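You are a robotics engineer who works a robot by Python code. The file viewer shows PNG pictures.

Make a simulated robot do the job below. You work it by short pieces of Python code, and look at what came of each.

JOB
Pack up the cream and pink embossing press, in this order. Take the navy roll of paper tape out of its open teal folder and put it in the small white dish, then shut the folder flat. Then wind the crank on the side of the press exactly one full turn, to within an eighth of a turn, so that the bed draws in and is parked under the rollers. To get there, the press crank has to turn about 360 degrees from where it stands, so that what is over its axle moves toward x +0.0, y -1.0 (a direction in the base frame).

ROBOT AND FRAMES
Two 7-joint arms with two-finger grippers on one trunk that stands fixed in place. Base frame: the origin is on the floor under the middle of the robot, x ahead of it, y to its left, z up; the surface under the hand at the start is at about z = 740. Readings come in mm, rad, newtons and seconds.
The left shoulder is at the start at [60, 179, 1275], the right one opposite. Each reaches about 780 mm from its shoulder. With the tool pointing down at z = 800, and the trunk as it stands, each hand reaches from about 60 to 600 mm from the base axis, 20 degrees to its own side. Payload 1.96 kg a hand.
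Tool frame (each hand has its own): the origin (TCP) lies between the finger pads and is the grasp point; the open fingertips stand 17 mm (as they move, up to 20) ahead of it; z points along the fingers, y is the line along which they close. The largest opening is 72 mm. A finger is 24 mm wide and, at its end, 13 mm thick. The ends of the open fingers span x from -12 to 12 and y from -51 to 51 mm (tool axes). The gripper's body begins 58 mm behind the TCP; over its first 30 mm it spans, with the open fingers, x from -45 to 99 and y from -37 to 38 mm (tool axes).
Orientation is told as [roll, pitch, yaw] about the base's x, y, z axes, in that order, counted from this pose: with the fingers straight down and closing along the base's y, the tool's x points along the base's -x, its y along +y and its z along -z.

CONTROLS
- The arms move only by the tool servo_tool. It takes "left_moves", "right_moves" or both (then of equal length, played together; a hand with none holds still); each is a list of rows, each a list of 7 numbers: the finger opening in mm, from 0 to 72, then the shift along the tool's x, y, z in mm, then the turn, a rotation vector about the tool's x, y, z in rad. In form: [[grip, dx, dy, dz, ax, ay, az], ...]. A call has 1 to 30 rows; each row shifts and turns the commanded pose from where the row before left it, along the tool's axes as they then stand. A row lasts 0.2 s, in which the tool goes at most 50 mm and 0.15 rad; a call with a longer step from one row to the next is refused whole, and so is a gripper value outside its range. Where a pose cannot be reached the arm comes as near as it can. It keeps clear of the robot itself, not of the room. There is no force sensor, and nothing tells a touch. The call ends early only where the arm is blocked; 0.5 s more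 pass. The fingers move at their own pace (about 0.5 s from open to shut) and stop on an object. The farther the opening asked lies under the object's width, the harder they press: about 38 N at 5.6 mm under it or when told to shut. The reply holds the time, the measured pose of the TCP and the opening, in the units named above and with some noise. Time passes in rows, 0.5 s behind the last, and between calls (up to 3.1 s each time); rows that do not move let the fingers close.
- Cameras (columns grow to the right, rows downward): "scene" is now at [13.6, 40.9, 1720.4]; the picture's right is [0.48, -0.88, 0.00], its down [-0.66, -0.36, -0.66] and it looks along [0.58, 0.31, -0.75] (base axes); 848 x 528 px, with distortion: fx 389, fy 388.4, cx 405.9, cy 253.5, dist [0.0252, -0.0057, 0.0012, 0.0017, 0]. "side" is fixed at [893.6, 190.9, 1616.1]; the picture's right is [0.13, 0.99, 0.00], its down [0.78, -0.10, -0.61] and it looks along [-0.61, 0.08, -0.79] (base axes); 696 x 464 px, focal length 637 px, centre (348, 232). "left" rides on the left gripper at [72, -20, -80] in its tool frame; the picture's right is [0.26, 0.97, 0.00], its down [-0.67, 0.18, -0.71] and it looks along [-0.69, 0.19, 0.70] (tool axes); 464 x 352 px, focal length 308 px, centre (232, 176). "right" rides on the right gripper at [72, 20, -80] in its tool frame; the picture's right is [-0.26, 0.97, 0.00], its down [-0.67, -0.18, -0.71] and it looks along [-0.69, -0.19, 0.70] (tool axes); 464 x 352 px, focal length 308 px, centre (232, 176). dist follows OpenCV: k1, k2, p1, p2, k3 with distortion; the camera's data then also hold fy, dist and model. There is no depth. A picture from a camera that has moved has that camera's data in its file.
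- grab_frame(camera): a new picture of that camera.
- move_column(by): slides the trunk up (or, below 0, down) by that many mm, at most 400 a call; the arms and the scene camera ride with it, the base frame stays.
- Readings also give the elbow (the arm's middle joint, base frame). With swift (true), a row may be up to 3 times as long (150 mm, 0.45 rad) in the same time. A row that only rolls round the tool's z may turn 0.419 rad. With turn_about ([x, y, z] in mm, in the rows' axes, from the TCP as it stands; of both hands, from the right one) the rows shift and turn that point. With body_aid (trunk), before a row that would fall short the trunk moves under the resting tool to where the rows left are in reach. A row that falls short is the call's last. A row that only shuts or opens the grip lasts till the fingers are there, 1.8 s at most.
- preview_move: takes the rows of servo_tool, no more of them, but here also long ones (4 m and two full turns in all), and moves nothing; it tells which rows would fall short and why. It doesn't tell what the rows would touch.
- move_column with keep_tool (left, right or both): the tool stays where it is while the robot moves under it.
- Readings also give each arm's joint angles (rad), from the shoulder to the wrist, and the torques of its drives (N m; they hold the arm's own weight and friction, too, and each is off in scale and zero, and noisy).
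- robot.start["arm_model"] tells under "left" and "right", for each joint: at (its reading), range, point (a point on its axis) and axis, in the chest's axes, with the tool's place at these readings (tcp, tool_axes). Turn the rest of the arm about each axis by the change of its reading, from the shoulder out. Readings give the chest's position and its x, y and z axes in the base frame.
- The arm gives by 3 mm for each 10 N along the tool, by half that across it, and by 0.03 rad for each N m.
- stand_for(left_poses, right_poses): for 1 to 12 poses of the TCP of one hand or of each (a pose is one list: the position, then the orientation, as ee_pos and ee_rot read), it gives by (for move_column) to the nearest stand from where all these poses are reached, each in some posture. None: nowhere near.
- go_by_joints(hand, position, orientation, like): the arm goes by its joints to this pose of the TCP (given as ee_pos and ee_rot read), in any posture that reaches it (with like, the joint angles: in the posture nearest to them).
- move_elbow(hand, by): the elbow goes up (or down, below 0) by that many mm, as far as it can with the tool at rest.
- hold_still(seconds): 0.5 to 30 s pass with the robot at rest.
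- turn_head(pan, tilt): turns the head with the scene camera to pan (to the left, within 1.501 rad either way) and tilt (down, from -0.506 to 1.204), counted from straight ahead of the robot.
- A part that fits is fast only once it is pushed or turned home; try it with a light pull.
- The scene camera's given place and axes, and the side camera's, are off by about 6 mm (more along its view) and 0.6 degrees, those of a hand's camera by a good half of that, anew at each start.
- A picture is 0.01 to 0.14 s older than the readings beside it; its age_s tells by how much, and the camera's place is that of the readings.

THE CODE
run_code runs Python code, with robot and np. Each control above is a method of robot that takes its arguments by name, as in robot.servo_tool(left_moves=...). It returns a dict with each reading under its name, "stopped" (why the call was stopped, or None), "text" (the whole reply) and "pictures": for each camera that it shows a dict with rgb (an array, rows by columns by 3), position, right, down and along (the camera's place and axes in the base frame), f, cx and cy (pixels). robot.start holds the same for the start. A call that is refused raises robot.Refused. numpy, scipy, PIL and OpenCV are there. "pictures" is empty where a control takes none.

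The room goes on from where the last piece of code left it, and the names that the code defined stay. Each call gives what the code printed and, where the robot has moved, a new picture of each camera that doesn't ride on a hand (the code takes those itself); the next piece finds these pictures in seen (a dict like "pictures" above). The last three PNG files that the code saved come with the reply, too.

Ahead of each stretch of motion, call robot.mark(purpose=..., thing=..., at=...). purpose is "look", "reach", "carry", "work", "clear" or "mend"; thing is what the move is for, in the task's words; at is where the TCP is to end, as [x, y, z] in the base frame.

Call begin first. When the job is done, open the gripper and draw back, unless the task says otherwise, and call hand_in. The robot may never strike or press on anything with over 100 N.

Request:
begin()

```text
The code runs in /workdir/runs/start0.
time: 0.0
left_ee_pos: [280.7, 384.1, 1130.9]
left_ee_rot: [0.0, -0.001, 0.002]
left_width: 72.1
left_joint angles: [0.695, 0.14, -0.056, 2.306, 0.012, 0.696, -0.759]
left_joint torques: [0.12, -7.05, 0.19, -4.55, -0.02, 0.03, -0.07]
left_elbow: [113.9, 225.7, 1537.0]
right_ee_pos: [340.7, 1.2, 1193.4]
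right_ee_rot: [-0.003, -0.001, 0.0]
right_width: 71.9
right_joint angles: [-0.435, 0.093, 0.138, 2.115, -0.016, 0.935, 0.583]
right_joint torques: [0.03, -7.63, 0.06, -5.0, 0.01, -0.01, -0.02]
right_elbow: [113.5, -149.5, 1540.6]
trunk travel left (down, up): [-820.0, 170.0]
chest position: [1.3, 0.3, 1274.6]
chest axes: [[1.0, 0.0, -0.0009], [0.0, 1.0, -0.0009], [0.0009, 0.0009, 1.0]]
head pan, tilt: [0.499, 0.852]
at 0 s; pictures: scene, side
```

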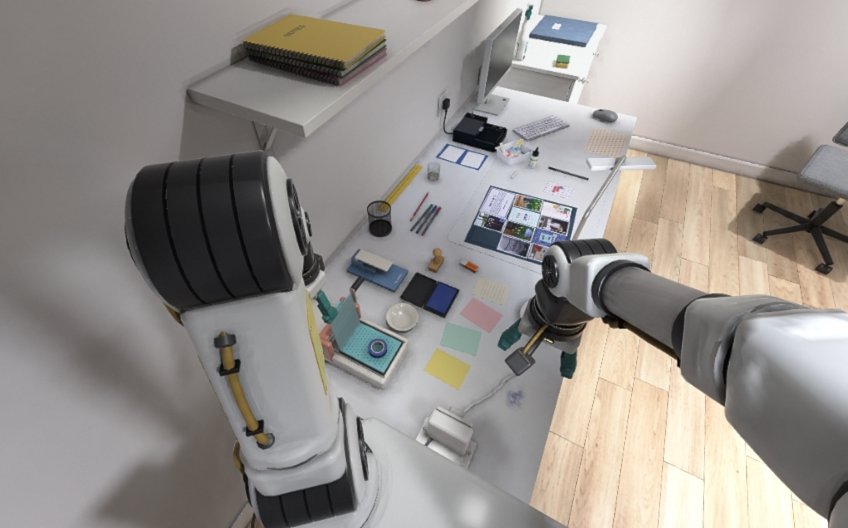

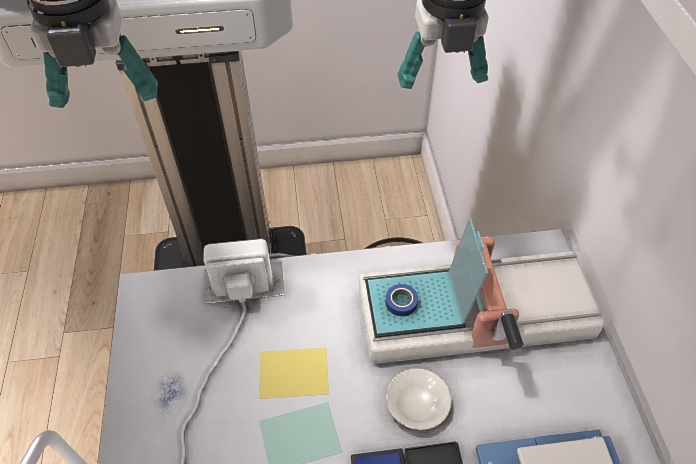

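```python
from PIL import Image
import cv2, json
st=robot.start
print(st.keys())
print(json.dumps(st['arm_model'],default=lambda o:o.tolist() if hasattr(o,'tolist') else str(o)))
P0=st['pictures']
for k,v in P0.items():
    print(k,{a:b for a,b in v.items() if a!='rgb'})
L=robot.grab_frame(camera='left')
R=robot.grab_frame(camera='right')
print(L['text'])
def crop(img,x0,y0,x1,y1,s,name):
    im=Image.fromarray(img[y0:y1,x0:x1]).resize(((x1-x0)*s,(y1-y0)*s),Image.BICUBIC); im.save(name)
crop(P0['side']['rgb'],340,200,630,450,4,'side.png')
crop(P0['scene']['rgb'],300,260,460,400,7,'scene.png')
crop(L['pictures']['left']['rgb'],0,0,464,352,2,'left.png')
```

```text
dict_keys(['stopped', 'text', 'time', 'left_ee_pos', 'left_ee_rot', 'left_width', 'left_joint angles', 'left_joint torques', 'left_elbow', 'right_ee_pos', 'right_ee_rot', 'right_width', 'right_joint angles', 'right_joint torques', 'right_elbow', 'trunk travel left (down, up)', 'chest position', 'chest axes', 'head pan, tilt', 'pictures', 'arm_model'])
{"left": {"at": [0.69464, 0.1398, -0.05533, 2.30523, 0.01187, 0.69656, -0.75852], "range": [[-2.25147, 2.25147], [-0.31416, 2.70526], [-2.56563, 2.56563], [0.03491, 2.56563], [-2.86234, 2.86234], [-2.00713, 0.95993], [-3.00197, 3.00197]], "point": [[58.9, 177.4, -99.4], [58.8, 177.3, 0.6], [67.4, 184.5, 80.8], [112.5, 224.5, 263.2], [178.7, 286.7, 208.7], [278.1, 380.9, 45.6], [278.1, 381.0, -24.4]], "axis": [[-0.0009, -0.0009, 1.0], [-0.6402, 0.7682, 0.0001], [-0.1061, -0.0882, -0.9904], [-0.6812, 0.732, 0.0078], [-0.4665, -0.4423, 0.766], [-0.6879, 0.7258, 0.0001], [-0.0011, -0.0012, 1.0]], "slides": [false, false, false, false, false, false, false], "tcp": [278.3, 381.1, -142.4], "tool_axes": [[-1.0, 0.0, -0.0011], [0.0, 1.0, 0.0012], [0.0011, 0.0012, -1.0]]},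 "right": {"at": [-0.43511, 0.09198, 0.1384, 2.11464, -0.01623, 0.93585, 0.58277], "range": [[-2.25147, 2.25147], [-0.31416, 2.70526], [-2.56563, 2.56563], [0.03491, 2.56563], [-2.86234, 2.86234], [-2.00713, 0.95993], [-3.00197, 3.00197]], "point": [[58.9, -179.7, -99.7], [58.8, -179.8, 0.3], [65.5, -176.7, 80.9], [110.0, -150.9, 266.0], [194.8, -95.6, 234.5], [338.0, -1.2, 108.5], [338.1, -1.2, 38.5]], "axis": [[0.0009, 0.0009, -1.0], [-0.4216, 0.9068, 0.0005], [0.0824, 0.0378, 0.9959], [-0.5422, 0.8402, 0.013], [0.673, 0.4434, -0.5921], [-0.5502, 0.835, 0.0], [0.0011, 0.0007, -1.0]], "slides": [false, false, false, false, false, false, false], "tcp": [338.3, -1.1, -79.5], "tool_axes": [[-1.0, 0.0001, -0.0011], [0.0001, 1.0, 0.0007], [0.0011, 0.0007, -1.0]]}}
scene {'position': array([  13.6,   40.9, 1720.4]), 'right': array([ 4.786e-01, -8.780e-01,  4.000e-04]), 'down': array([-0.6609, -0.3606, -0.6582]), 'along': array([ 0.578 ,  0.3148, -0.7529]), 'f': 389.0, 'cx': 405.9, 'cy': 253.5, 'fy': 388.4, 'dist': array([ 0.0252, -0.0057,  0.0012,  0.0017,  0.    ]), 'model': 'radial', 'age_s': 0.117}
right {'position': array([ 267.3,   19.3, 1275.1]), 'right': array([ 2.629e-01,  9.649e-01, -8.000e-04]), 'down': array([ 0.6748, -0.1832,  0.7149]), 'along': array([ 0.6896, -0.1884, -0.6992]), 'f': 308.3, 'cx': 232.0, 'cy': 176.0, 'age_s': 0.114}
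left {'position': array([ 209.4,  364.5, 1211. ]), 'right': array([-0.2618,  0.9652, -0.0013]), 'down': array([0.6754, 0.1841, 0.7141]), 'along': array([ 0.6894,  0.1861, -0.7   ]), 'f': 308.3, 'cx': 232.0, 'cy': 176.0, 'age_s': 0.108}
side {'position': array([ 893.6,  190.9, 1616.1]), 'right': array([0.1273, 0.9919, 0.    ]), 'down': array([ 0.7824, -0.1004, -0.6147]), 'along': array([-0.6097,  0.0783, -0.7888]), 'f': 637.4, 'cx': 348.0, 'cy': 232.0, 'age_s': 0.119}
taken
at 0 s; pictures: side.png, scene.png, left.png
```

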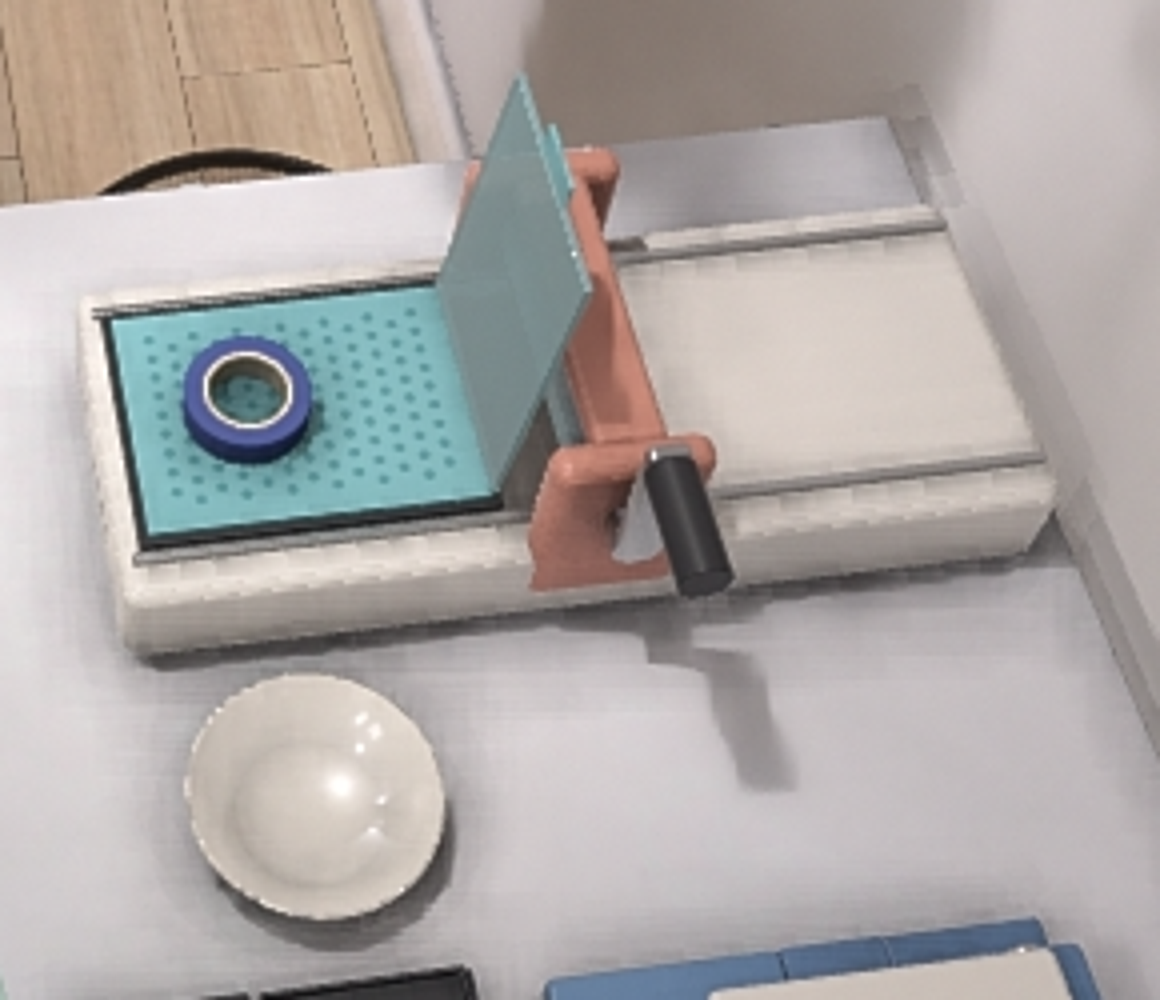

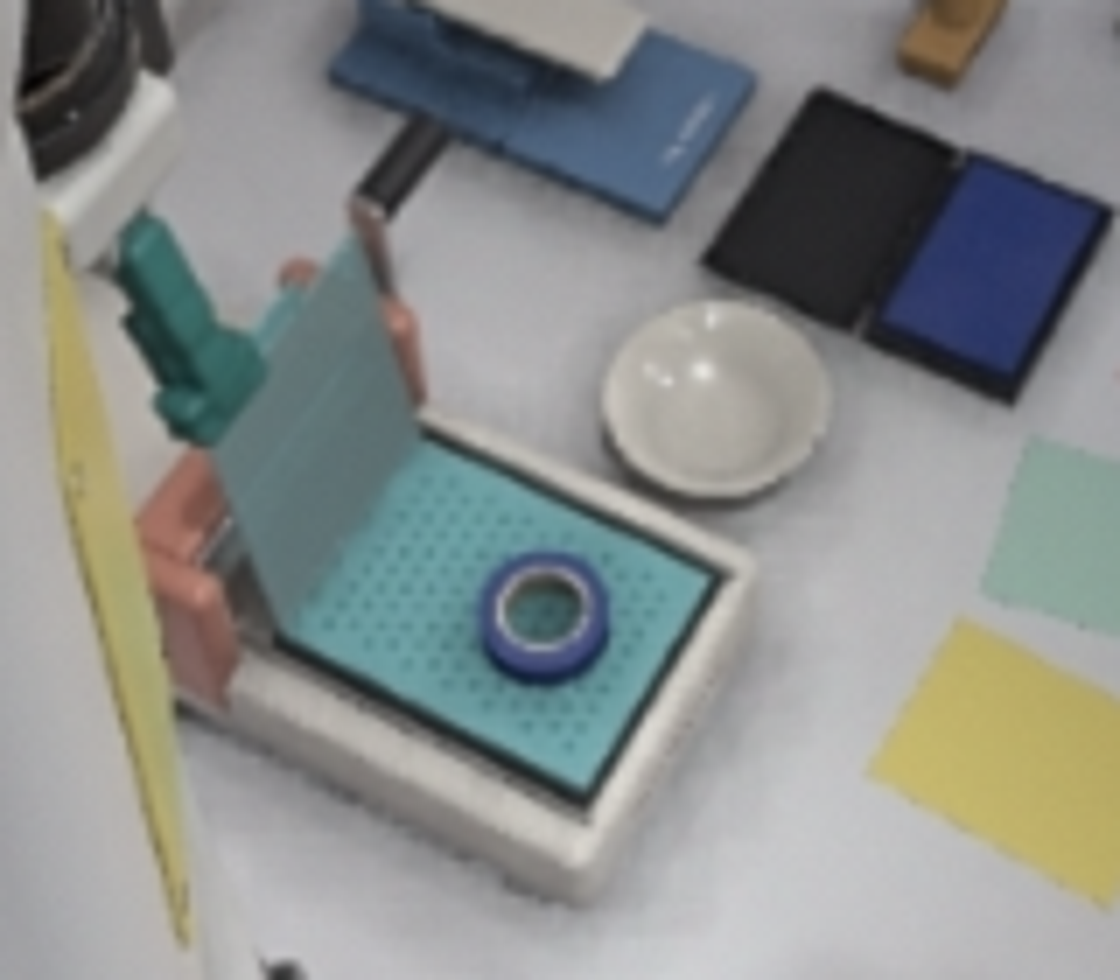

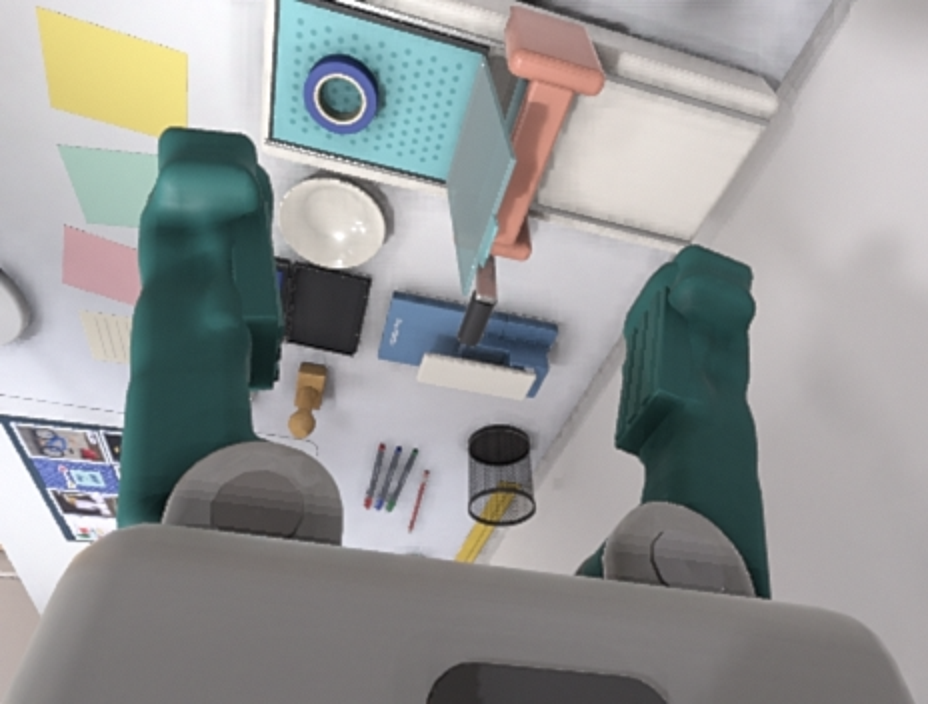

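```python
def cropg(img,x0,y0,x1,y1,s,name,step=10):
    im=np.array(Image.fromarray(img[y0:y1,x0:x1]).resize(((x1-x0)*s,(y1-y0)*s),Image.BICUBIC))
    for x in range((x0//step+1)*step,x1,step):
        X=int((x-x0+0.5)*s); cv2.line(im,(X,0),(X,8),(255,0,0),1); cv2.putText(im,str(x),(X-12,20),cv2.FONT_HERSHEY_SIMPLEX,0.35,(255,0,0),1)
    for y in range((y0//step+1)*step,y1,step):
        Y=int((y-y0+0.5)*s); cv2.line(im,(0,Y),(8,Y),(255,0,0),1); cv2.putText(im,str(y),(10,Y+4),cv2.FONT_HERSHEY_SIMPLEX,0.35,(255,0,0),1)
    Image.fromarray(im).save(name)
PL=L['pictures']['left']; PR=R['pictures']['right']
crop(PR['rgb'],0,0,464,352,2,'right.png')
cropg(PL['rgb'],120,0,320,190,6,'left.png')
cropg(P0['side']['rgb'],440,210,550,370,7,'side.png')
```

```text
at 0 s; pictures: right.png, left.png, side.png
```

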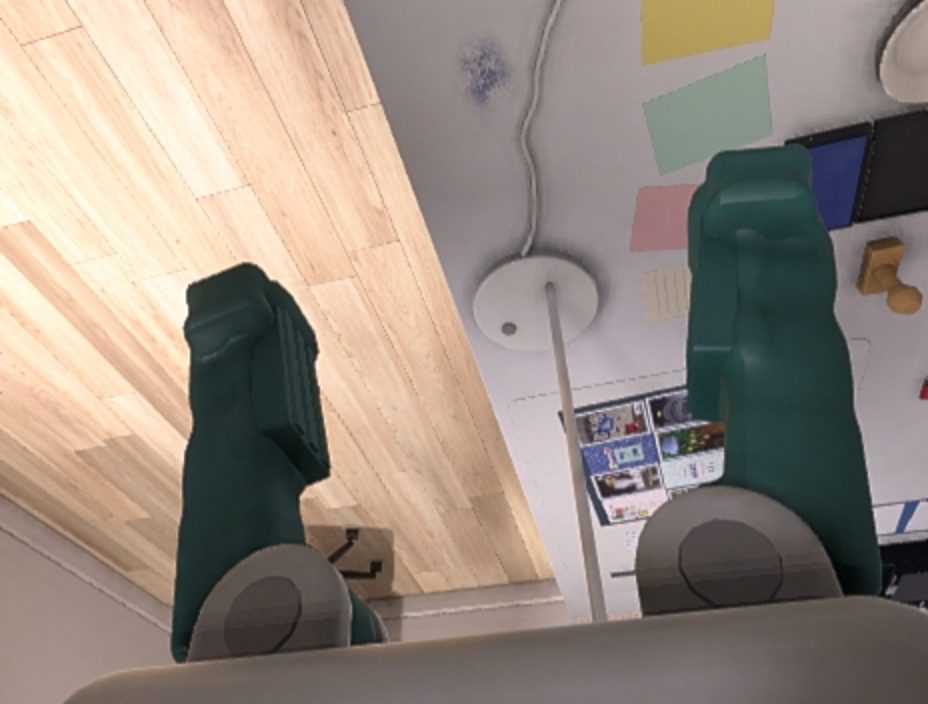

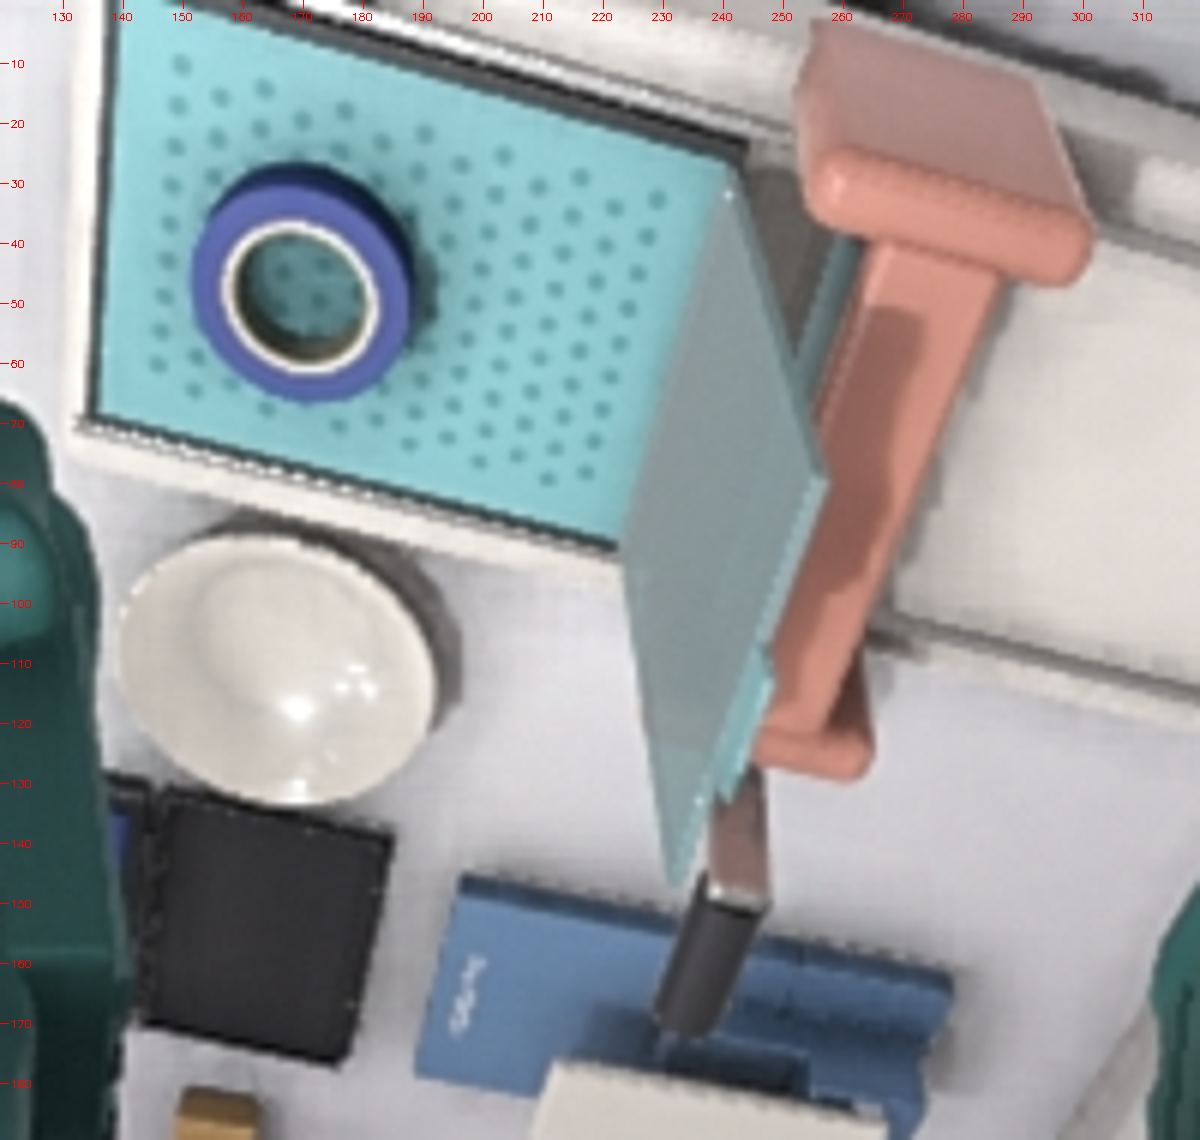

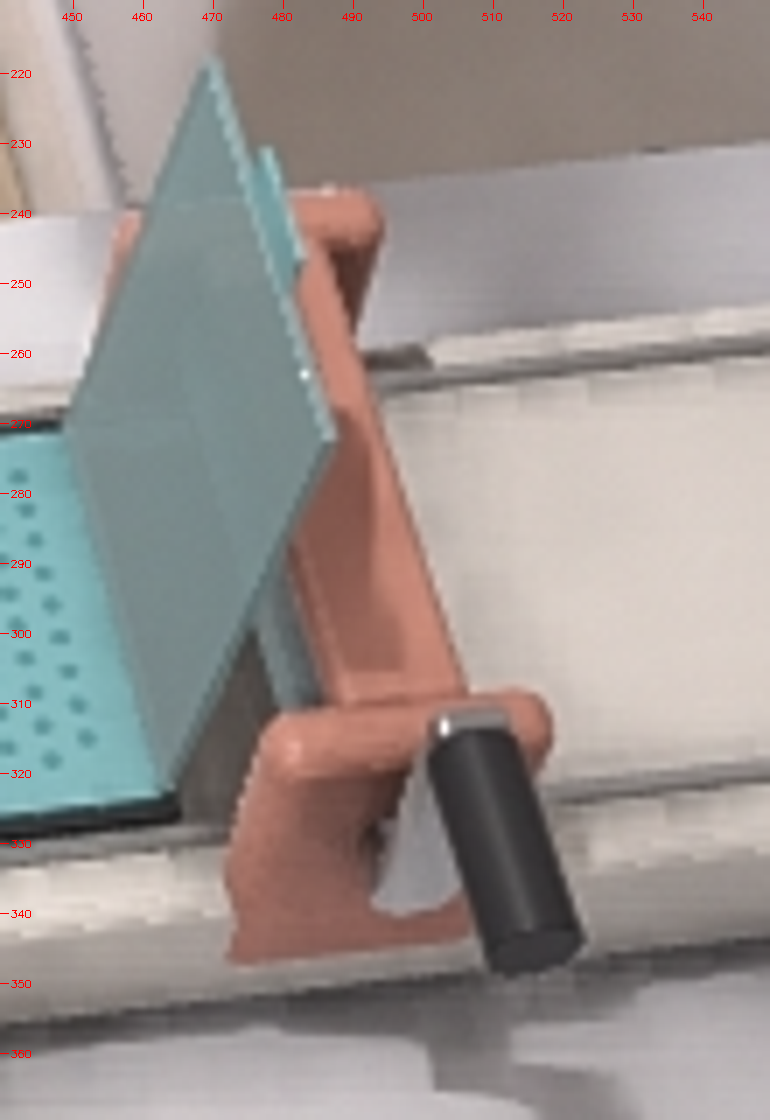

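```python
def ray(P,u,v):
    if 'dist' in P:
        K=np.array([[P['f'],0,P['cx']],[0,P['fy'],P['cy']],[0,0,1]])
        x,y=cv2.undistortPoints(np.array([[[u,v]]],float),K,np.array(P['dist']))[0,0]
    else:
        x=(u-P['cx'])/P['f']; y=(v-P['cy'])/P['f']
    d=x*np.array(P['right'])+y*np.array(P['down'])+np.array(P['along'])
    return np.array(P['position'],float),d/np.linalg.norm(d)
def proj(P,X):
    d=np.array(X,float)-P['position']
    c=np.array([d@P['right'],d@P['down'],d@P['along']])
    if 'dist' in P:
        K=np.array([[P['f'],0,P['cx']],[0,P['fy'],P['cy']],[0,0,1]])
        return cv2.projectPoints(c[None],np.zeros(3),np.zeros(3),K,np.array(P['dist']))[0][0,0]
    return np.array([P['cx']+P['f']*c[0]/c[2],P['cy']+P['f']*c[1]/c[2]])
def tri(obs):
    A=np.zeros((3,3));b=np.zeros(3)
    for P,u,v in obs:
        o,d=ray(P,u,v); M=np.eye(3)-np.outer(d,d); A+=M;b+=M@o
    X=np.linalg.solve(A,b)
    return X.round(1),[ (proj(P,X)-[u,v]).round(1).tolist() for P,u,v in obs]
def onz(P,u,v,z):
    o,d=ray(P,u,v); return (o+d*(z-o[2])/d[2]).round(1)
S=P0['side'];C=P0['scene']
# from crops  (continuous coordinates, edge-based)
s4=lambda x,y:(S,340+x/4,200+y/4)
s7=lambda x,y:(S,440+x/7,210+y/7)
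c7=lambda x,y:(C,300+x/7,260+y/7)
l6=lambda x,y:(PL,120+x/6,y/6)
l2=lambda x,y:(PL,x/2,y/2)
pts={
'tape top c':[s4(248,389),c7(544,607),l6(301,297)],
'dish rim c':[s4(315,796),c7(717,398),l6(279,669)],
'fold -y +x':[s4(149,537),c7(714,575),l6(100,414)],
'fold -y -x':[s4(110,320),c7(584,793)],
'hinge +x':[s4(495,492),c7(423,437),l6(620,542)],
'hinge -x':[s4(437,288),c7(287,635),l6(735,165)],
'lidtop +x':[s7(332,436),c7(355,235),l6(676,886)],
'lidtop -x':[s7(211,60),c7(212,447),l6(822,482)],
'tab +x':[s7(302,258),l6(726,798)],
'tab -x':[s7(268,150),l6(768,660)],
'handle end':[s7(539,947),l6(683,1026),c7(430,125)],
'handle base':[s7(472,745),l6(735,905),c7(375,203)],
'cheek +x top -y':[s7(285,735),c7(400,315)],
'cheek +x top +y':[s7(535,710),c7(298,270),l6(855,762)],
'cheek -x top -y':[c7(205,590),l6(835,185)],
'cheek -x top +y':[s7(368,205),l6(1070,250),c7(150,525)],
}
for k,o in pts.items(): print(k,*tri(o))
for nm,o in {'yellow':[(S,260,351.5),(C,300+1105/7,260+905/7)],'yellow2':[(S,327,348),c7(868,770),l2(38,8)],'yellow3':[(S,328,393),c7(960,620)]}.items(): print(nm,*tri(o[:2]))
print(tri([s4(465,970),c7(705,260),l6(160,790)]))
```

```text
tape top c [399.7 333.3 806.6] [[-1.4, -0.3], [0.1, 0.2], [1.9, 1.2]]
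dish rim c [537.5 336.5 751.9] [[-1.3, -0.4], [0.3, 0.5], [1.7, 1.2]]
fold -y +x [448.1 288.9 791.2] [[-1.5, -0.3], [0.1, 0.3], [1.8, 1.2]]
fold -y -x [352.1 290.2 788.9] [[-0.5, 0.2], [-0.3, -0.1]]
hinge +x [446.8 417.8 792. ] [[-1.7, -0.0], [0.3, -0.1], [2.0, 0.4]]
hinge -x [352.9 418.7 788.1] [[-1.2, 0.2], [-0.1, -0.3], [1.1, 0.0]]
lidtop +x [445.9 431.9 920.8] [[-1.3, -0.2], [0.6, -0.4], [2.2, -0.2]]
lidtop -x [352.9 430.9 917.8] [[-2.2, 0.7], [-0.5, -1.5], [1.2, -2.0]]
tab +x [414.  432.1 933.4] [[-1.5, 0.3], [1.7, 0.8]]
tab -x [385.2 432.4 929.9] [[-2.2, 0.4], [2.6, 1.2]]
handle end [530.6 457.9 872. ] [[-0.9, -0.6], [2.4, -0.2], [1.1, -0.2]]
handle base [487.8 457.4 872.2] [[-0.8, -0.2], [1.4, -0.2], [0.5, -0.3]]
cheek +x top -y [464.  434.3 841.2] [[0.7, -0.3], [0.3, 0.2]]
cheek +x top +y [464.1 482.7 839. ] [[-1.7, 0.3], [0.1, -0.0], [1.7, 0.6]]
cheek -x top -y [331.1 429.1 848.3] [[0.0, -0.1], [0.1, -0.2]]
cheek -x top +y [339.6 476.8 840.5] [[-4.9, 2.3], [-4.0, 4.4], [-5.0, -0.1]]
yellow [426.1 114.7 736.4] [[-0.5, 0.1], [-0.3, -0.1]]
yellow2 [431.9 215.8 733.3] [[-1.2, 0.4], [-0.7, -0.3]]
yellow3 [504.9 210.6 733.8] [[-0.4, 0.1], [-0.3, -0.1]]
(array([593. , 349.7, 764.2]), [[-20.6, -10.3], [7.2, 1.9], [24.1, 10.7]])
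at 0 s; pictures: none, as the robot has not moved
```

```python
def onp(P,u,v,ax,val):
    o,d=ray(P,u,v); return (o+d*(val-o[ax])/d[ax]).round(1)
print('hub',[onp(*s7(425,868),0,x) for x in (480,484,488)], 'hub edges',onp(*s7(374,885),0,486),onp(*s7(410,912),0,486))
print('wall base',onz(S,604,330,736),onz(S,563,230,736),onz(S,570,222,736),onz(S,660,460,736))
print('table edge',onz(S,120,273,736),onz(S,100,460,736))
for yw in (630,650,670):
    a=onp(C,188,92,1,yw); print('shelf',a,onz(C,304,125,a[2]),onz(C,480,0,a[2]),onz(S,642,0,a[2]),onz(S,695,72,a[2]))
print('press base', onz(*s4(135,655),736),onz(*s4(1025,550),736), tri([s4(125,600),c7(755,565),l6(70,450)]))
print('cheek bottom',onp(*s7(232,962),0,470),onp(*s7(470,938),0,470))
print('dish',onz(*s4(186,796),752),onz(*s4(444,796),752),onz(*s4(315,674),752),onz(*s4(315,918),752))
print('tape',onz(*l6(192,290),806.6),onz(*l6(412,300),806.6),onz(*s4(184,389),806.6),onz(*s4(311,389),806.6))
print('plug',tri([(S,205,245),(C,466,445)]),tri([(S,265,241),(C,428,424)]))
print('punch',onz(*l2(393,293),745),onz(*l2(557,325),745),tri([s4(712,992),c7(608,78),l2(425,354)]))
print('handle dia',onp(*s7(487,950),0,530),onp(*s7(585,938),0,530))
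cropg(C['rgb'],130,0,520,330,3,'scene.png',20)
cropg(S['rgb'],480,300,535,360,16,'side.png',5)
```

```text
hub [array([480. , 464.1, 807.9]), array([484. , 461.5, 815.7]), array([488. , 458.8, 823.5])] hub edges [486.  450.5 814.8] [486.  460.6 801.1]
wall base [456.9 650.5 736. ] [256.9 653.  736. ] [241.1 671.3 736. ] [660.2 651.5 736. ]
table edge [ 250.9 -109.7  736. ] [ 562.6 -108.8  736. ]
shelf [ 375.2  630.  1422.8] [ 386.4  409.5 1422.8] [1011.2  389.7 1422.8] [ 607.7  386.7 1422.8] [ 669.1  386.9 1422.8]
shelf [ 387.5  650.  1412.7] [ 399.1  422.  1412.7] [1045.   401.6 1412.7] [ 592.8  396.9 1412.7] [ 657.4  397.2 1412.7]
shelf [ 399.8  670.  1402.6] [ 411.7  434.6 1402.6] [1078.9  413.4 1402.6] [ 577.8  407.2 1402.6] [ 645.7  407.4 1402.6]
press base [468.1 284.7 736. ] [468.  633.6 736. ] (array([465.8, 279.4, 779. ]), [[-0.4, -0.6], [0.6, 0.2], [1.4, 0.5]])
cheek bottom [470.  434.6 755.4] [470.  487.4 753.6]
dish [532.4 292.7 752. ] [544.1 384.  752. ] [491.8 347.6 752. ] [582.  329.7 752. ]
tape [403.5 307.4 806.6] [393.  354.4 806.6] [397.5 311.8 806.6] [403.5 358.7 806.6]
plug (array([284.6,  46.1, 831.6]), [[-1.0, 0.2], [-0.8, -0.2]]) (array([285.3, 136.5, 826.9]), [[-1.6, 0.4], [-1.2, -0.4]])
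punch [606.7 399.3 745. ] [604.6 570.7 745. ] (array([636.2, 444. , 791.6]), [[-1.8, -0.2], [0.6, 0.2], [1.9, 0.7]])
handle dia [530.  449.8 870. ] [530.  468.6 870.2]
at 0 s; pictures: scene.png, side.png
```

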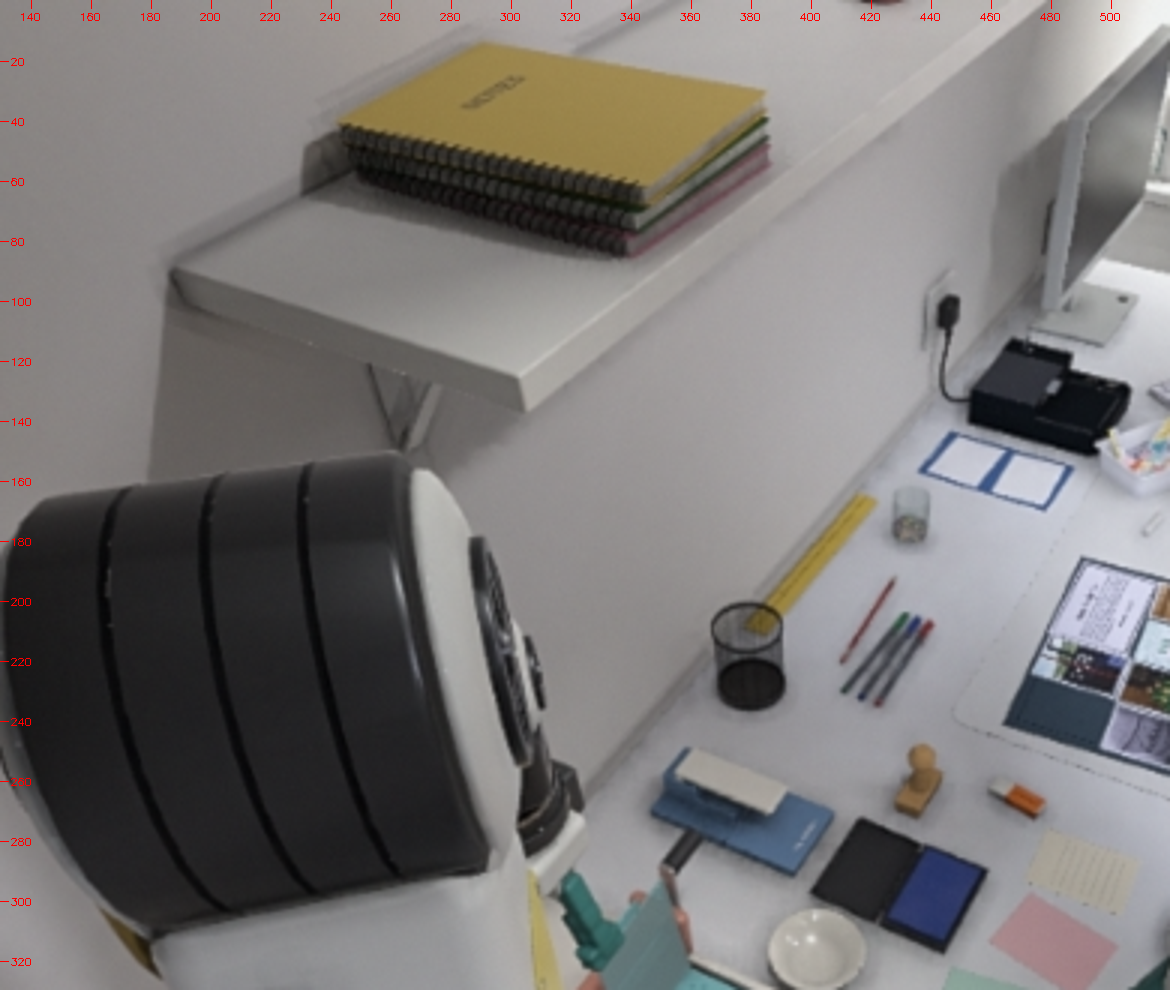

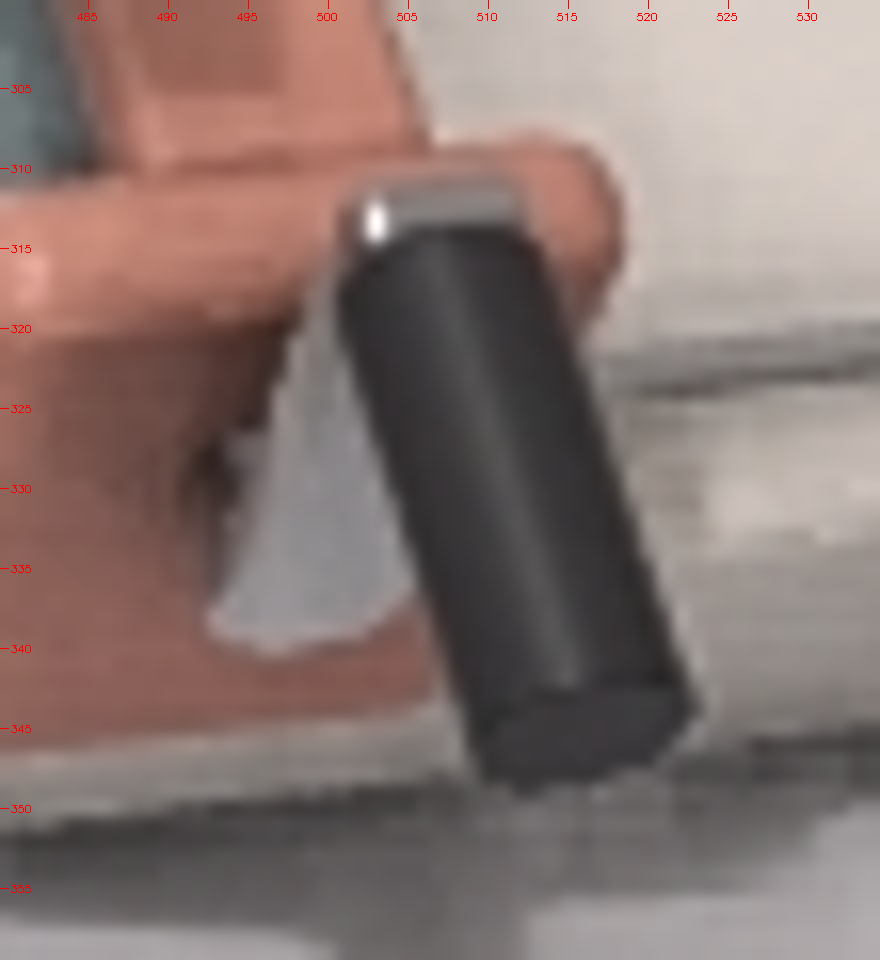

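```python
from scipy.spatial.transform import Rotation as Rot
from scipy.optimize import least_squares
M=st['arm_model']['left']
q0=np.array(M['at']);rng=np.array(M['range']);pt=np.array(M['point']);ax=np.array(M['axis']);ax=ax/np.linalg.norm(ax,axis=1)[:,None]
R0=np.diag([-1.,1,-1])
def Rof(rpy): return Rot.from_euler('xyz',rpy).as_matrix()@R0
def rpyof(Rm): return Rot.from_matrix(Rm@R0.T).as_euler('xyz')
def rod(a,t):
    K=np.array([[0,-a[2],a[1]],[a[2],0,-a[0]],[-a[1],a[0],0]]); return np.eye(3)+np.sin(t)*K+(1-np.cos(t))*K@K
def fk(q,cz=1274.6,full=False):
    Rm=np.eye(3);t=np.zeros(3);ps=[]
    for i in range(7):
        ps.append(Rm@pt[i]+t)
        Ri=rod(ax[i],q[i]-q0[i]); t=Rm@(pt[i]-Ri@pt[i])+t; Rm=Rm@Ri
    c=np.array([2.4,2.0,cz-1])
    p=Rm@np.array(M['tcp'])+t+c
    if full: return p,Rm@R0,np.array(ps)+c
    return p,Rm@R0
def ik(p,Rm,cz,qi,w=0.5,margin=0.03):
    def f(q):
        a,b=fk(q,cz); return np.r_[a-p,200*Rot.from_matrix(b@Rm.T).as_rotvec(),w*(q-qi)]
    r=least_squares(f,np.clip(qi,rng[:,0]+margin+1e-3,rng[:,1]-margin-1e-3),bounds=(rng[:,0]+margin,rng[:,1]-margin))
    return r.x,np.linalg.norm(r.fun[:6])
def Rab(a,b,flip):
    # a: body leans to +x ; b: body leans to -y
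    Rm=Rot.from_euler('x',np.radians(b)).as_matrix()@Rot.from_euler('y',np.radians(a)).as_matrix()@(Rot.from_euler('z',np.pi).as_matrix() if flip else np.eye(3))@R0
    return Rm
print(Rab(20,30,False)[:,2])
print(robot.stand_for(left_poses=[[400,333,810,0,0,0],[537,336,765,0,0,0]])['text'])
for flip in (False,True):
  for a in (0,10,20,30):
    for b in (0,20,40,60):
        e=rpyof(Rab(a,b,flip)).tolist()
        poses=[[514,458+57*np.cos(t),818+57*np.sin(t)]+e for t in np.arange(8)*np.pi/4]
        r=robot.stand_for(left_poses=poses)
        print(flip,a,b,r.get('by'),r['text'][:100].replace('\n',' '))
```

```text
[-0.34202014  0.46984631 -0.81379768]
by: -300.0
False 0 0 None by: None
False 0 20 -300.0 by: -300.0
False 0 40 -300.0 by: -300.0
False 0 60 -400.0 by: -400.0
False 10 0 None by: None
False 10 20 None by: None
False 10 40 -300.0 by: -300.0
False 10 60 -400.0 by: -400.0
False 20 0 None by: None
False 20 20 None by: None
False 20 40 None by: None
False 20 60 -400.0 by: -400.0
False 30 0 None by: None
False 30 20 None by: None
False 30 40 None by: None
False 30 60 None by: None
True 0 0 None by: None
True 0 20 -300.0 by: -300.0
True 0 40 -300.0 by: -300.0
True 0 60 -400.0 by: -400.0
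True 10 0 None by: None
True 10 20 None by: None
True 10 40 -300.0 by: -300.0
True 10 60 -400.0 by: -400.0
True 20 0 None by: None
True 20 20 None by: None
True 20 40 None by: None
True 20 60 -400.0 by: -400.0
True 30 0 None by: None
True 30 20 None by: None
True 30 40 None by: None
True 30 60 None by: None
at 0 s; pictures: scene, side
```

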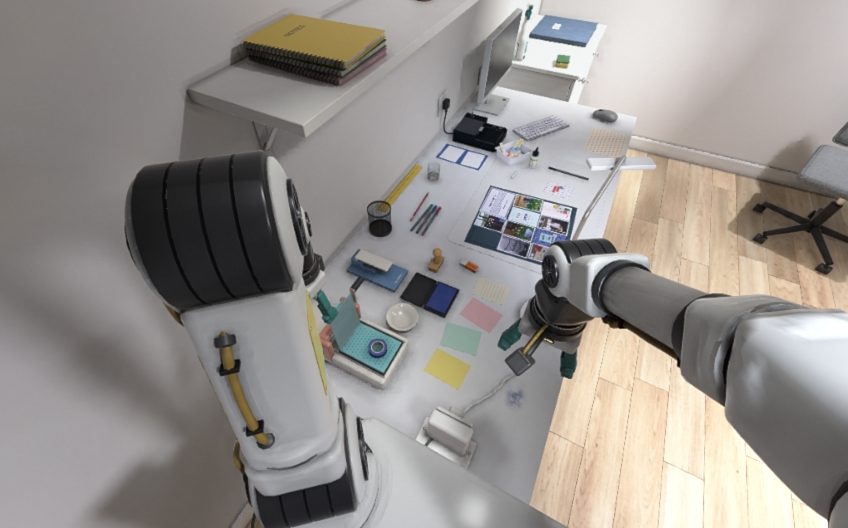

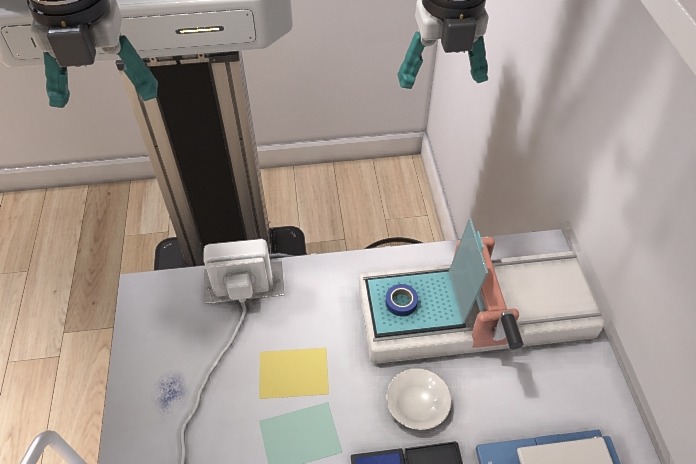

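```python
cropg(S['rgb'],380,0,520,110,8,'a.png')
cropg(C['rgb'],480,220,680,400,6,'b.png')
cropg(S['rgb'],0,0,300,120,4,'c.png',20)
```

```text
at 0 s; pictures: a.png, b.png, c.png
```

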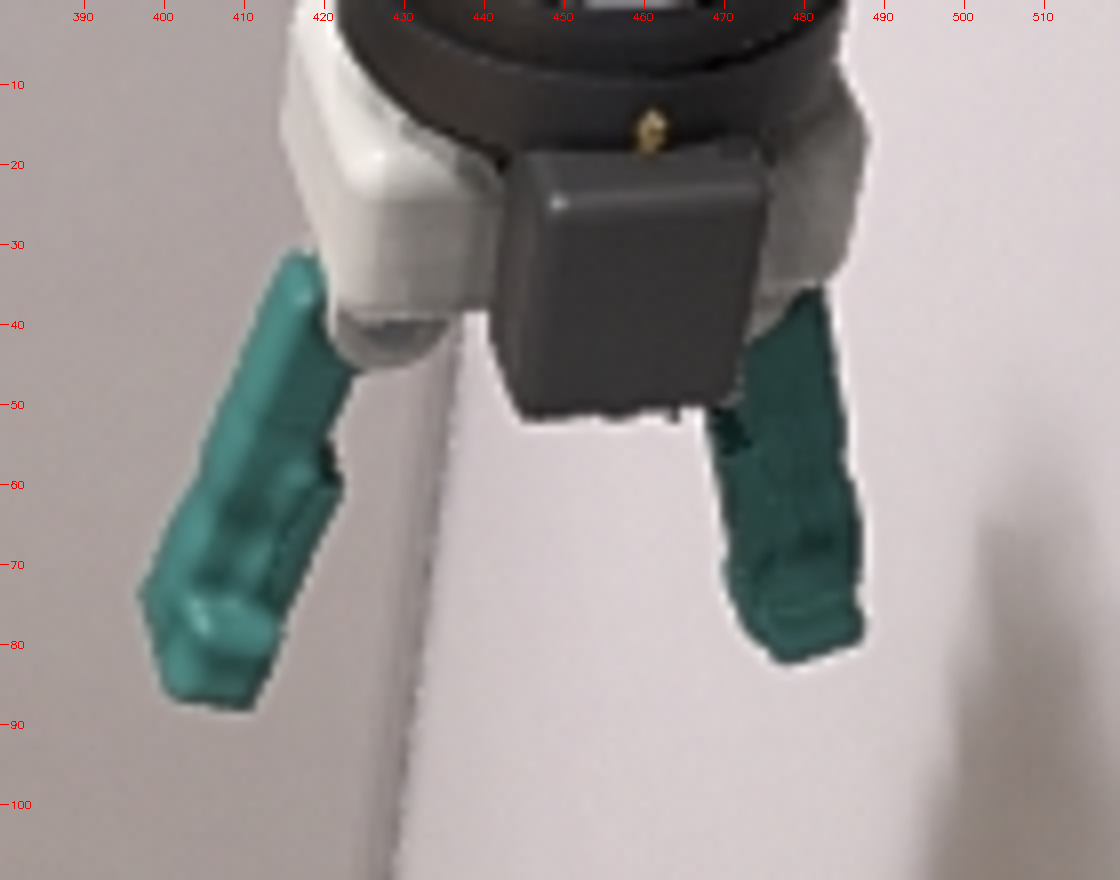

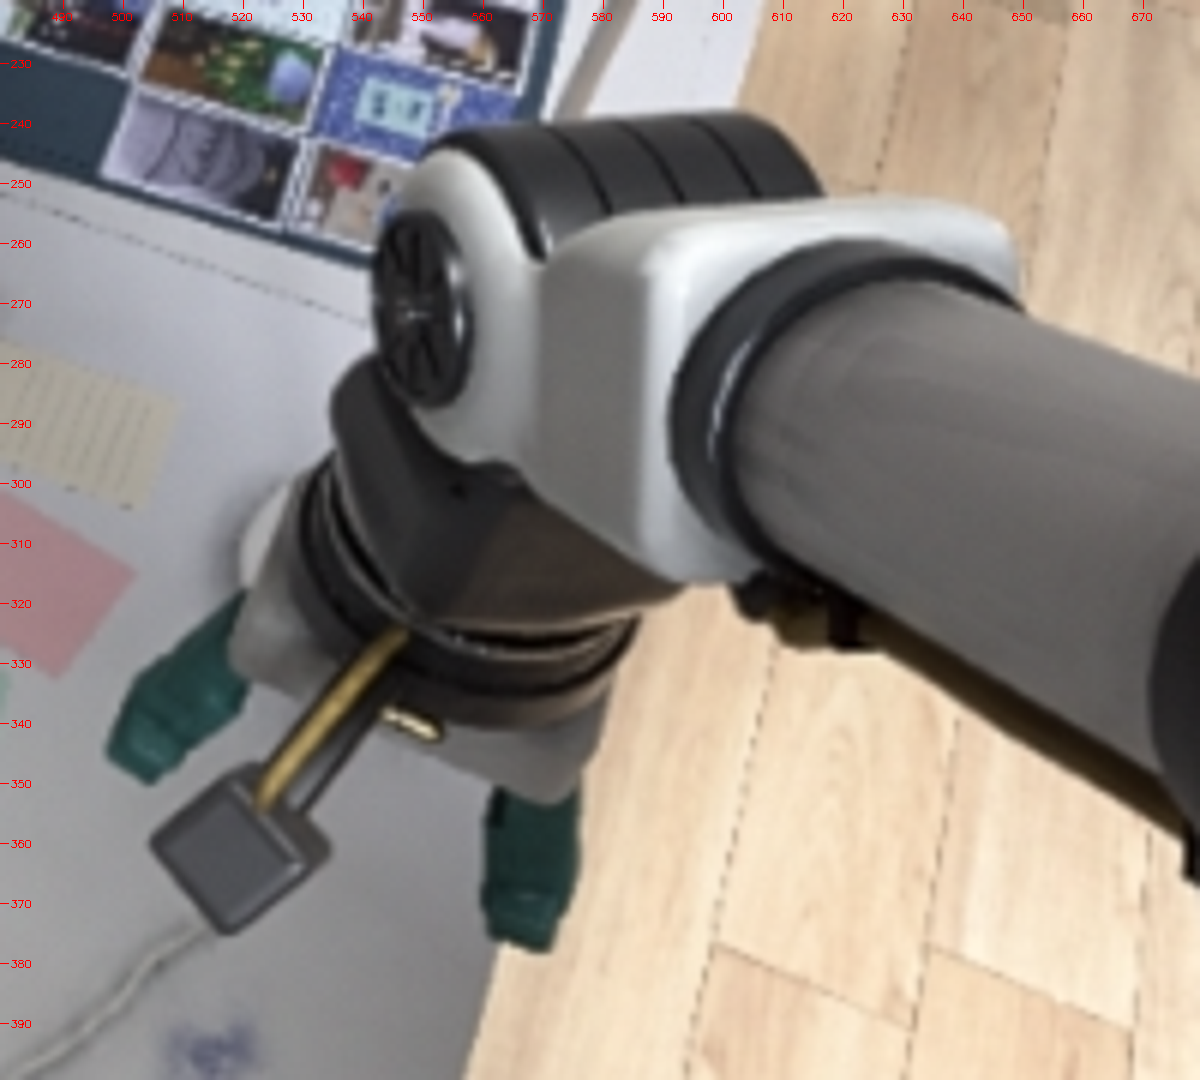

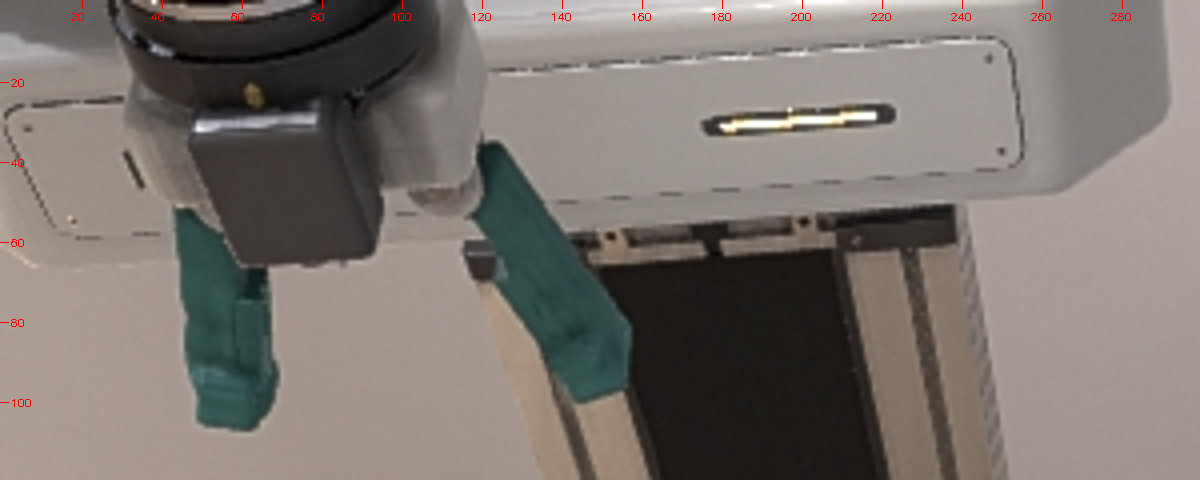

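```python
tcp=np.array(st['left_ee_pos'])
def totool(p): return (R0@(np.array(p)-tcp)).round(1)
print('box bottom',totool(onp(S,457.5,51.5,0,tcp[0]+45)),'top',totool(onp(S,461,24,0,tcp[0]+45)))
for dx in (20,25,30): print('palm bottom',totool(onp(S,430,38.5,0,tcp[0]+dx)),'disc',totool(onp(S,429,45.5,0,tcp[0]+dx-3)))
print('tips',totool(onp(S,406,88,0,tcp[0]+10)),totool(onp(S,482,81,0,tcp[0]+10)))
# pad of +y finger in hand camera
for (u,v) in [(617,445),(655,392),(668,400),(625,320),(665,268),(690,248),(748,268)]:
    print((u,v),[totool(onp(PL,u/2,v/2,0,tcp[0]-x)) for x in (12,-12)])
cropg(PL['rgb'],295,110,400,260,7,'a.png')
cropg(PL['rgb'],50,55,160,230,6,'b.png')
rs=np.random.RandomState(0)
def circ(a,b,cz,qi,flip=True,xh=522,R=57,c=(458,818),ahead=8):
    Rm=Rab(a,b,flip); out=[];q=qi;err=0
    for t in np.arange(9)*np.pi/4:
        p=np.array([xh,c[0]-R*np.sin(t),c[1]+R*np.cos(t)])-ahead*Rm[:,2]
        q,e=ik(p,Rm,cz,q,w=0.05); out.append(q); err=max(err,e)
    return np.array(out),err
np.set_printoptions(precision=2,suppress=True,linewidth=150)
for a in (0,5,10):
  for b in (30,45,60):
    for cz in (1075,1025,975):
        Q,e=circ(a,b,cz,np.array([0.3,1.0,0,1.0,-0.8,0.9,2.0]))
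        Q2,e2=circ(a,b,cz,np.array([0.3,1.0,0,1.0,2.2,-1.2,-1.0]))
        Q3,e3=circ(a,b,cz,np.array([0.3,1.0,0,1.0,-2.2,-1.2,-1.0]))
        print(a,b,cz,round(e,1),Q[6],round(e2,1),Q2[6],round(e3,1))
```

```text
box bottom [-45.    1.2 -53.9] top [-45.    0.2 -88.7]
palm bottom [-20.  -24.5 -55.5] disc [-17.  -23.9 -44. ]
palm bottom [-25.  -25.9 -59.1] disc [-22.  -25.3 -47.7]
palm bottom [-30.  -27.4 -62.7] disc [-27.  -26.7 -51.4]
tips [-10.  -44.4  20.5] [-10.   50.5  19.5]
(617, 445) [array([ 12. ,  17.4, -31.7]), array([-12. ,  32.4, -12.1])]
(655, 392) [array([ 12. ,  25.6, -20.6]), array([-12. ,  43.9,   3.5])]
(668, 400) [array([ 12. ,  27.4, -21.8]), array([-12. ,  46.5,   1.9])]
(625, 320) [array([12. , 23.8, -5.5]), array([-12. ,  41.3,  24.7])]
(665, 268) [array([12. , 35.5, 12.3]), array([-12. ,  57.8,  49.7])]
(690, 248) [array([12. , 43.3, 21.4]), array([-12. ,  68.8,  62.5])]
(748, 268) [array([12. , 55.7, 19.1]), array([-12. ,  86.2,  59.3])]
0 30 1075 0.0 [ 0.15  1.2  -0.57  1.16  0.06  0.66  2.77] 0.0 [ 0.42  1.11 -0.09  1.16  2.54 -0.72 -0.02] 0.0
0 30 1025 0.0 [ 0.16  1.07 -0.55  1.21 -0.01  0.72  2.76] 0.0 [ 0.44  0.99 -0.07  1.21  2.55 -0.79 -0.07] 0.0
0 30 975 0.0 [ 0.17  0.96 -0.52  1.21 -0.07  0.81  2.75] 0.0 [ 0.45  0.89 -0.04  1.21  2.57 -0.87 -0.13] 0.0
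0 45 1075 0.0 [-0.16  1.44 -1.    1.24  0.39  0.58  2.79] 0.0 [ 0.23  1.15 -0.27  1.24  2.29 -0.68  0.35] 0.0
0 45 1025 0.0 [-0.17  1.29 -0.97  1.3   0.26  0.6   2.79] 0.0 [ 0.26  1.02 -0.23  1.3   2.28 -0.73  0.28] 0.0
0 45 975 0.0 [-0.17  1.15 -0.96  1.33  0.14  0.66  2.79] 0.0 [ 0.28  0.9  -0.19  1.33  2.28 -0.8   0.21] 0.0
0 60 1075 0.0 [-0.36  1.88 -1.46  1.24  0.86  0.68  2.79] 0.0 [ 0.13  1.25 -0.34  1.24  2.01 -0.78  0.69] 0.0
0 60 1025 0.0 [-0.37  1.66 -1.34  1.33  0.6   0.62  2.8 ] 0.0 [ 0.14  1.1  -0.31  1.33  1.98 -0.81  0.63] 0.0
0 60 975 0.0 [-0.37  1.48 -1.29  1.39  0.42  0.61  2.81] 0.0 [ 0.16  0.96 -0.27  1.39  1.98 -0.86  0.55] 0.0
5 30 1075 0.0 [ 0.15  1.27 -0.61  1.04  0.08  0.81  2.78] 0.0 [ 0.42  1.18 -0.07  1.04  2.55 -0.87 -0.05] 0.0
5 30 1025 0.0 [ 0.16  1.14 -0.58  1.08  0.    0.87  2.77] 0.0 [ 0.43  1.06 -0.06  1.08  2.56 -0.93 -0.09] 0.0
5 30 975 10.9 [ 0.14  1.04 -0.6   1.11 -0.    0.93  2.73] 0.0 [ 0.44  0.96 -0.04  1.09  2.57 -1.01 -0.15] 0.0
5 45 1075 0.0 [-0.15  1.51 -1.07  1.12  0.43  0.74  2.8 ] 0.0 [ 0.26  1.21 -0.22  1.12  2.33 -0.82  0.28] 0.0
5 45 1025 0.0 [-0.15  1.35 -1.02  1.19  0.29  0.76  2.8 ] 0.0 [ 0.27  1.07 -0.2   1.19  2.33 -0.87  0.22] 0.0
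5 45 975 0.0 [-0.14  1.21 -0.99  1.22  0.17  0.8   2.8 ] 0.0 [ 0.29  0.96 -0.17  1.22  2.33 -0.93  0.15] 0.0
5 60 1075 3.0 [-0.3   1.97 -1.61  1.12  0.96  0.87  2.8 ] 0.0 [ 0.15  1.3  -0.32  1.12  2.12 -0.9   0.57] 0.0
5 60 1025 0.0 [-0.33  1.72 -1.42  1.22  0.65  0.78  2.82] 0.0 [ 0.15  1.15 -0.3   1.22  2.1  -0.92  0.53] 0.0
5 60 975 0.0 [-0.34  1.54 -1.35  1.28  0.45  0.76  2.82] 0.0 [ 0.16  1.02 -0.27  1.28  2.08 -0.96  0.46] 0.0
10 30 1075 6.1 [ 0.19  1.31 -0.57  0.93 -0.    0.93  2.84] 0.0 [ 0.43  1.26 -0.05  0.88  2.55 -1.03 -0.08] 0.0
10 30 1025 15.0 [ 0.15  1.17 -0.6   1.04 -0.    0.93  2.79] 0.0 [ 0.43  1.14 -0.05  0.94  2.56 -1.08 -0.12] 0.0
10 30 975 25.9 [ 0.11  1.05 -0.64  1.13 -0.    0.93  2.74] 0.0 [ 0.43  1.04 -0.03  0.95  2.57 -1.15 -0.16] 0.0
10 45 1075 0.0 [-0.11  1.59 -1.15  0.98  0.49  0.91  2.82] 0.0 [ 0.28  1.27 -0.19  0.98  2.37 -0.97  0.22] 0.0
10 45 1025 4.0 [-0.12  1.42 -1.07  1.06  0.32  0.91  2.82] 0.0 [ 0.29  1.14 -0.18  1.06  2.37 -1.01  0.17] 0.0
10 45 975 11.7 [-0.06  1.2  -0.87  1.11 -0.    0.93  2.9 ] 0.0 [ 0.29  1.02 -0.16  1.1   2.37 -1.06  0.11] 0.0
10 60 1075 16.3 [-0.23  1.84 -1.45  0.99  0.63  0.93  2.97] 0.0 [ 0.17  1.36 -0.29  0.98  2.19 -1.02  0.48] 0.0
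10 60 1025 10.0 [-0.27  1.73 -1.43  1.09  0.58  0.92  2.89] 0.0 [ 0.17  1.21 -0.28  1.09  2.17 -1.04  0.44] 0.0
10 60 975 9.3 [-0.29  1.59 -1.39  1.16  0.47  0.91  2.85] 0.0 [ 0.18  1.08 -0.26  1.16  2.16 -1.07  0.38] 0.0
at 0 s; pictures: a.png, b.png
```

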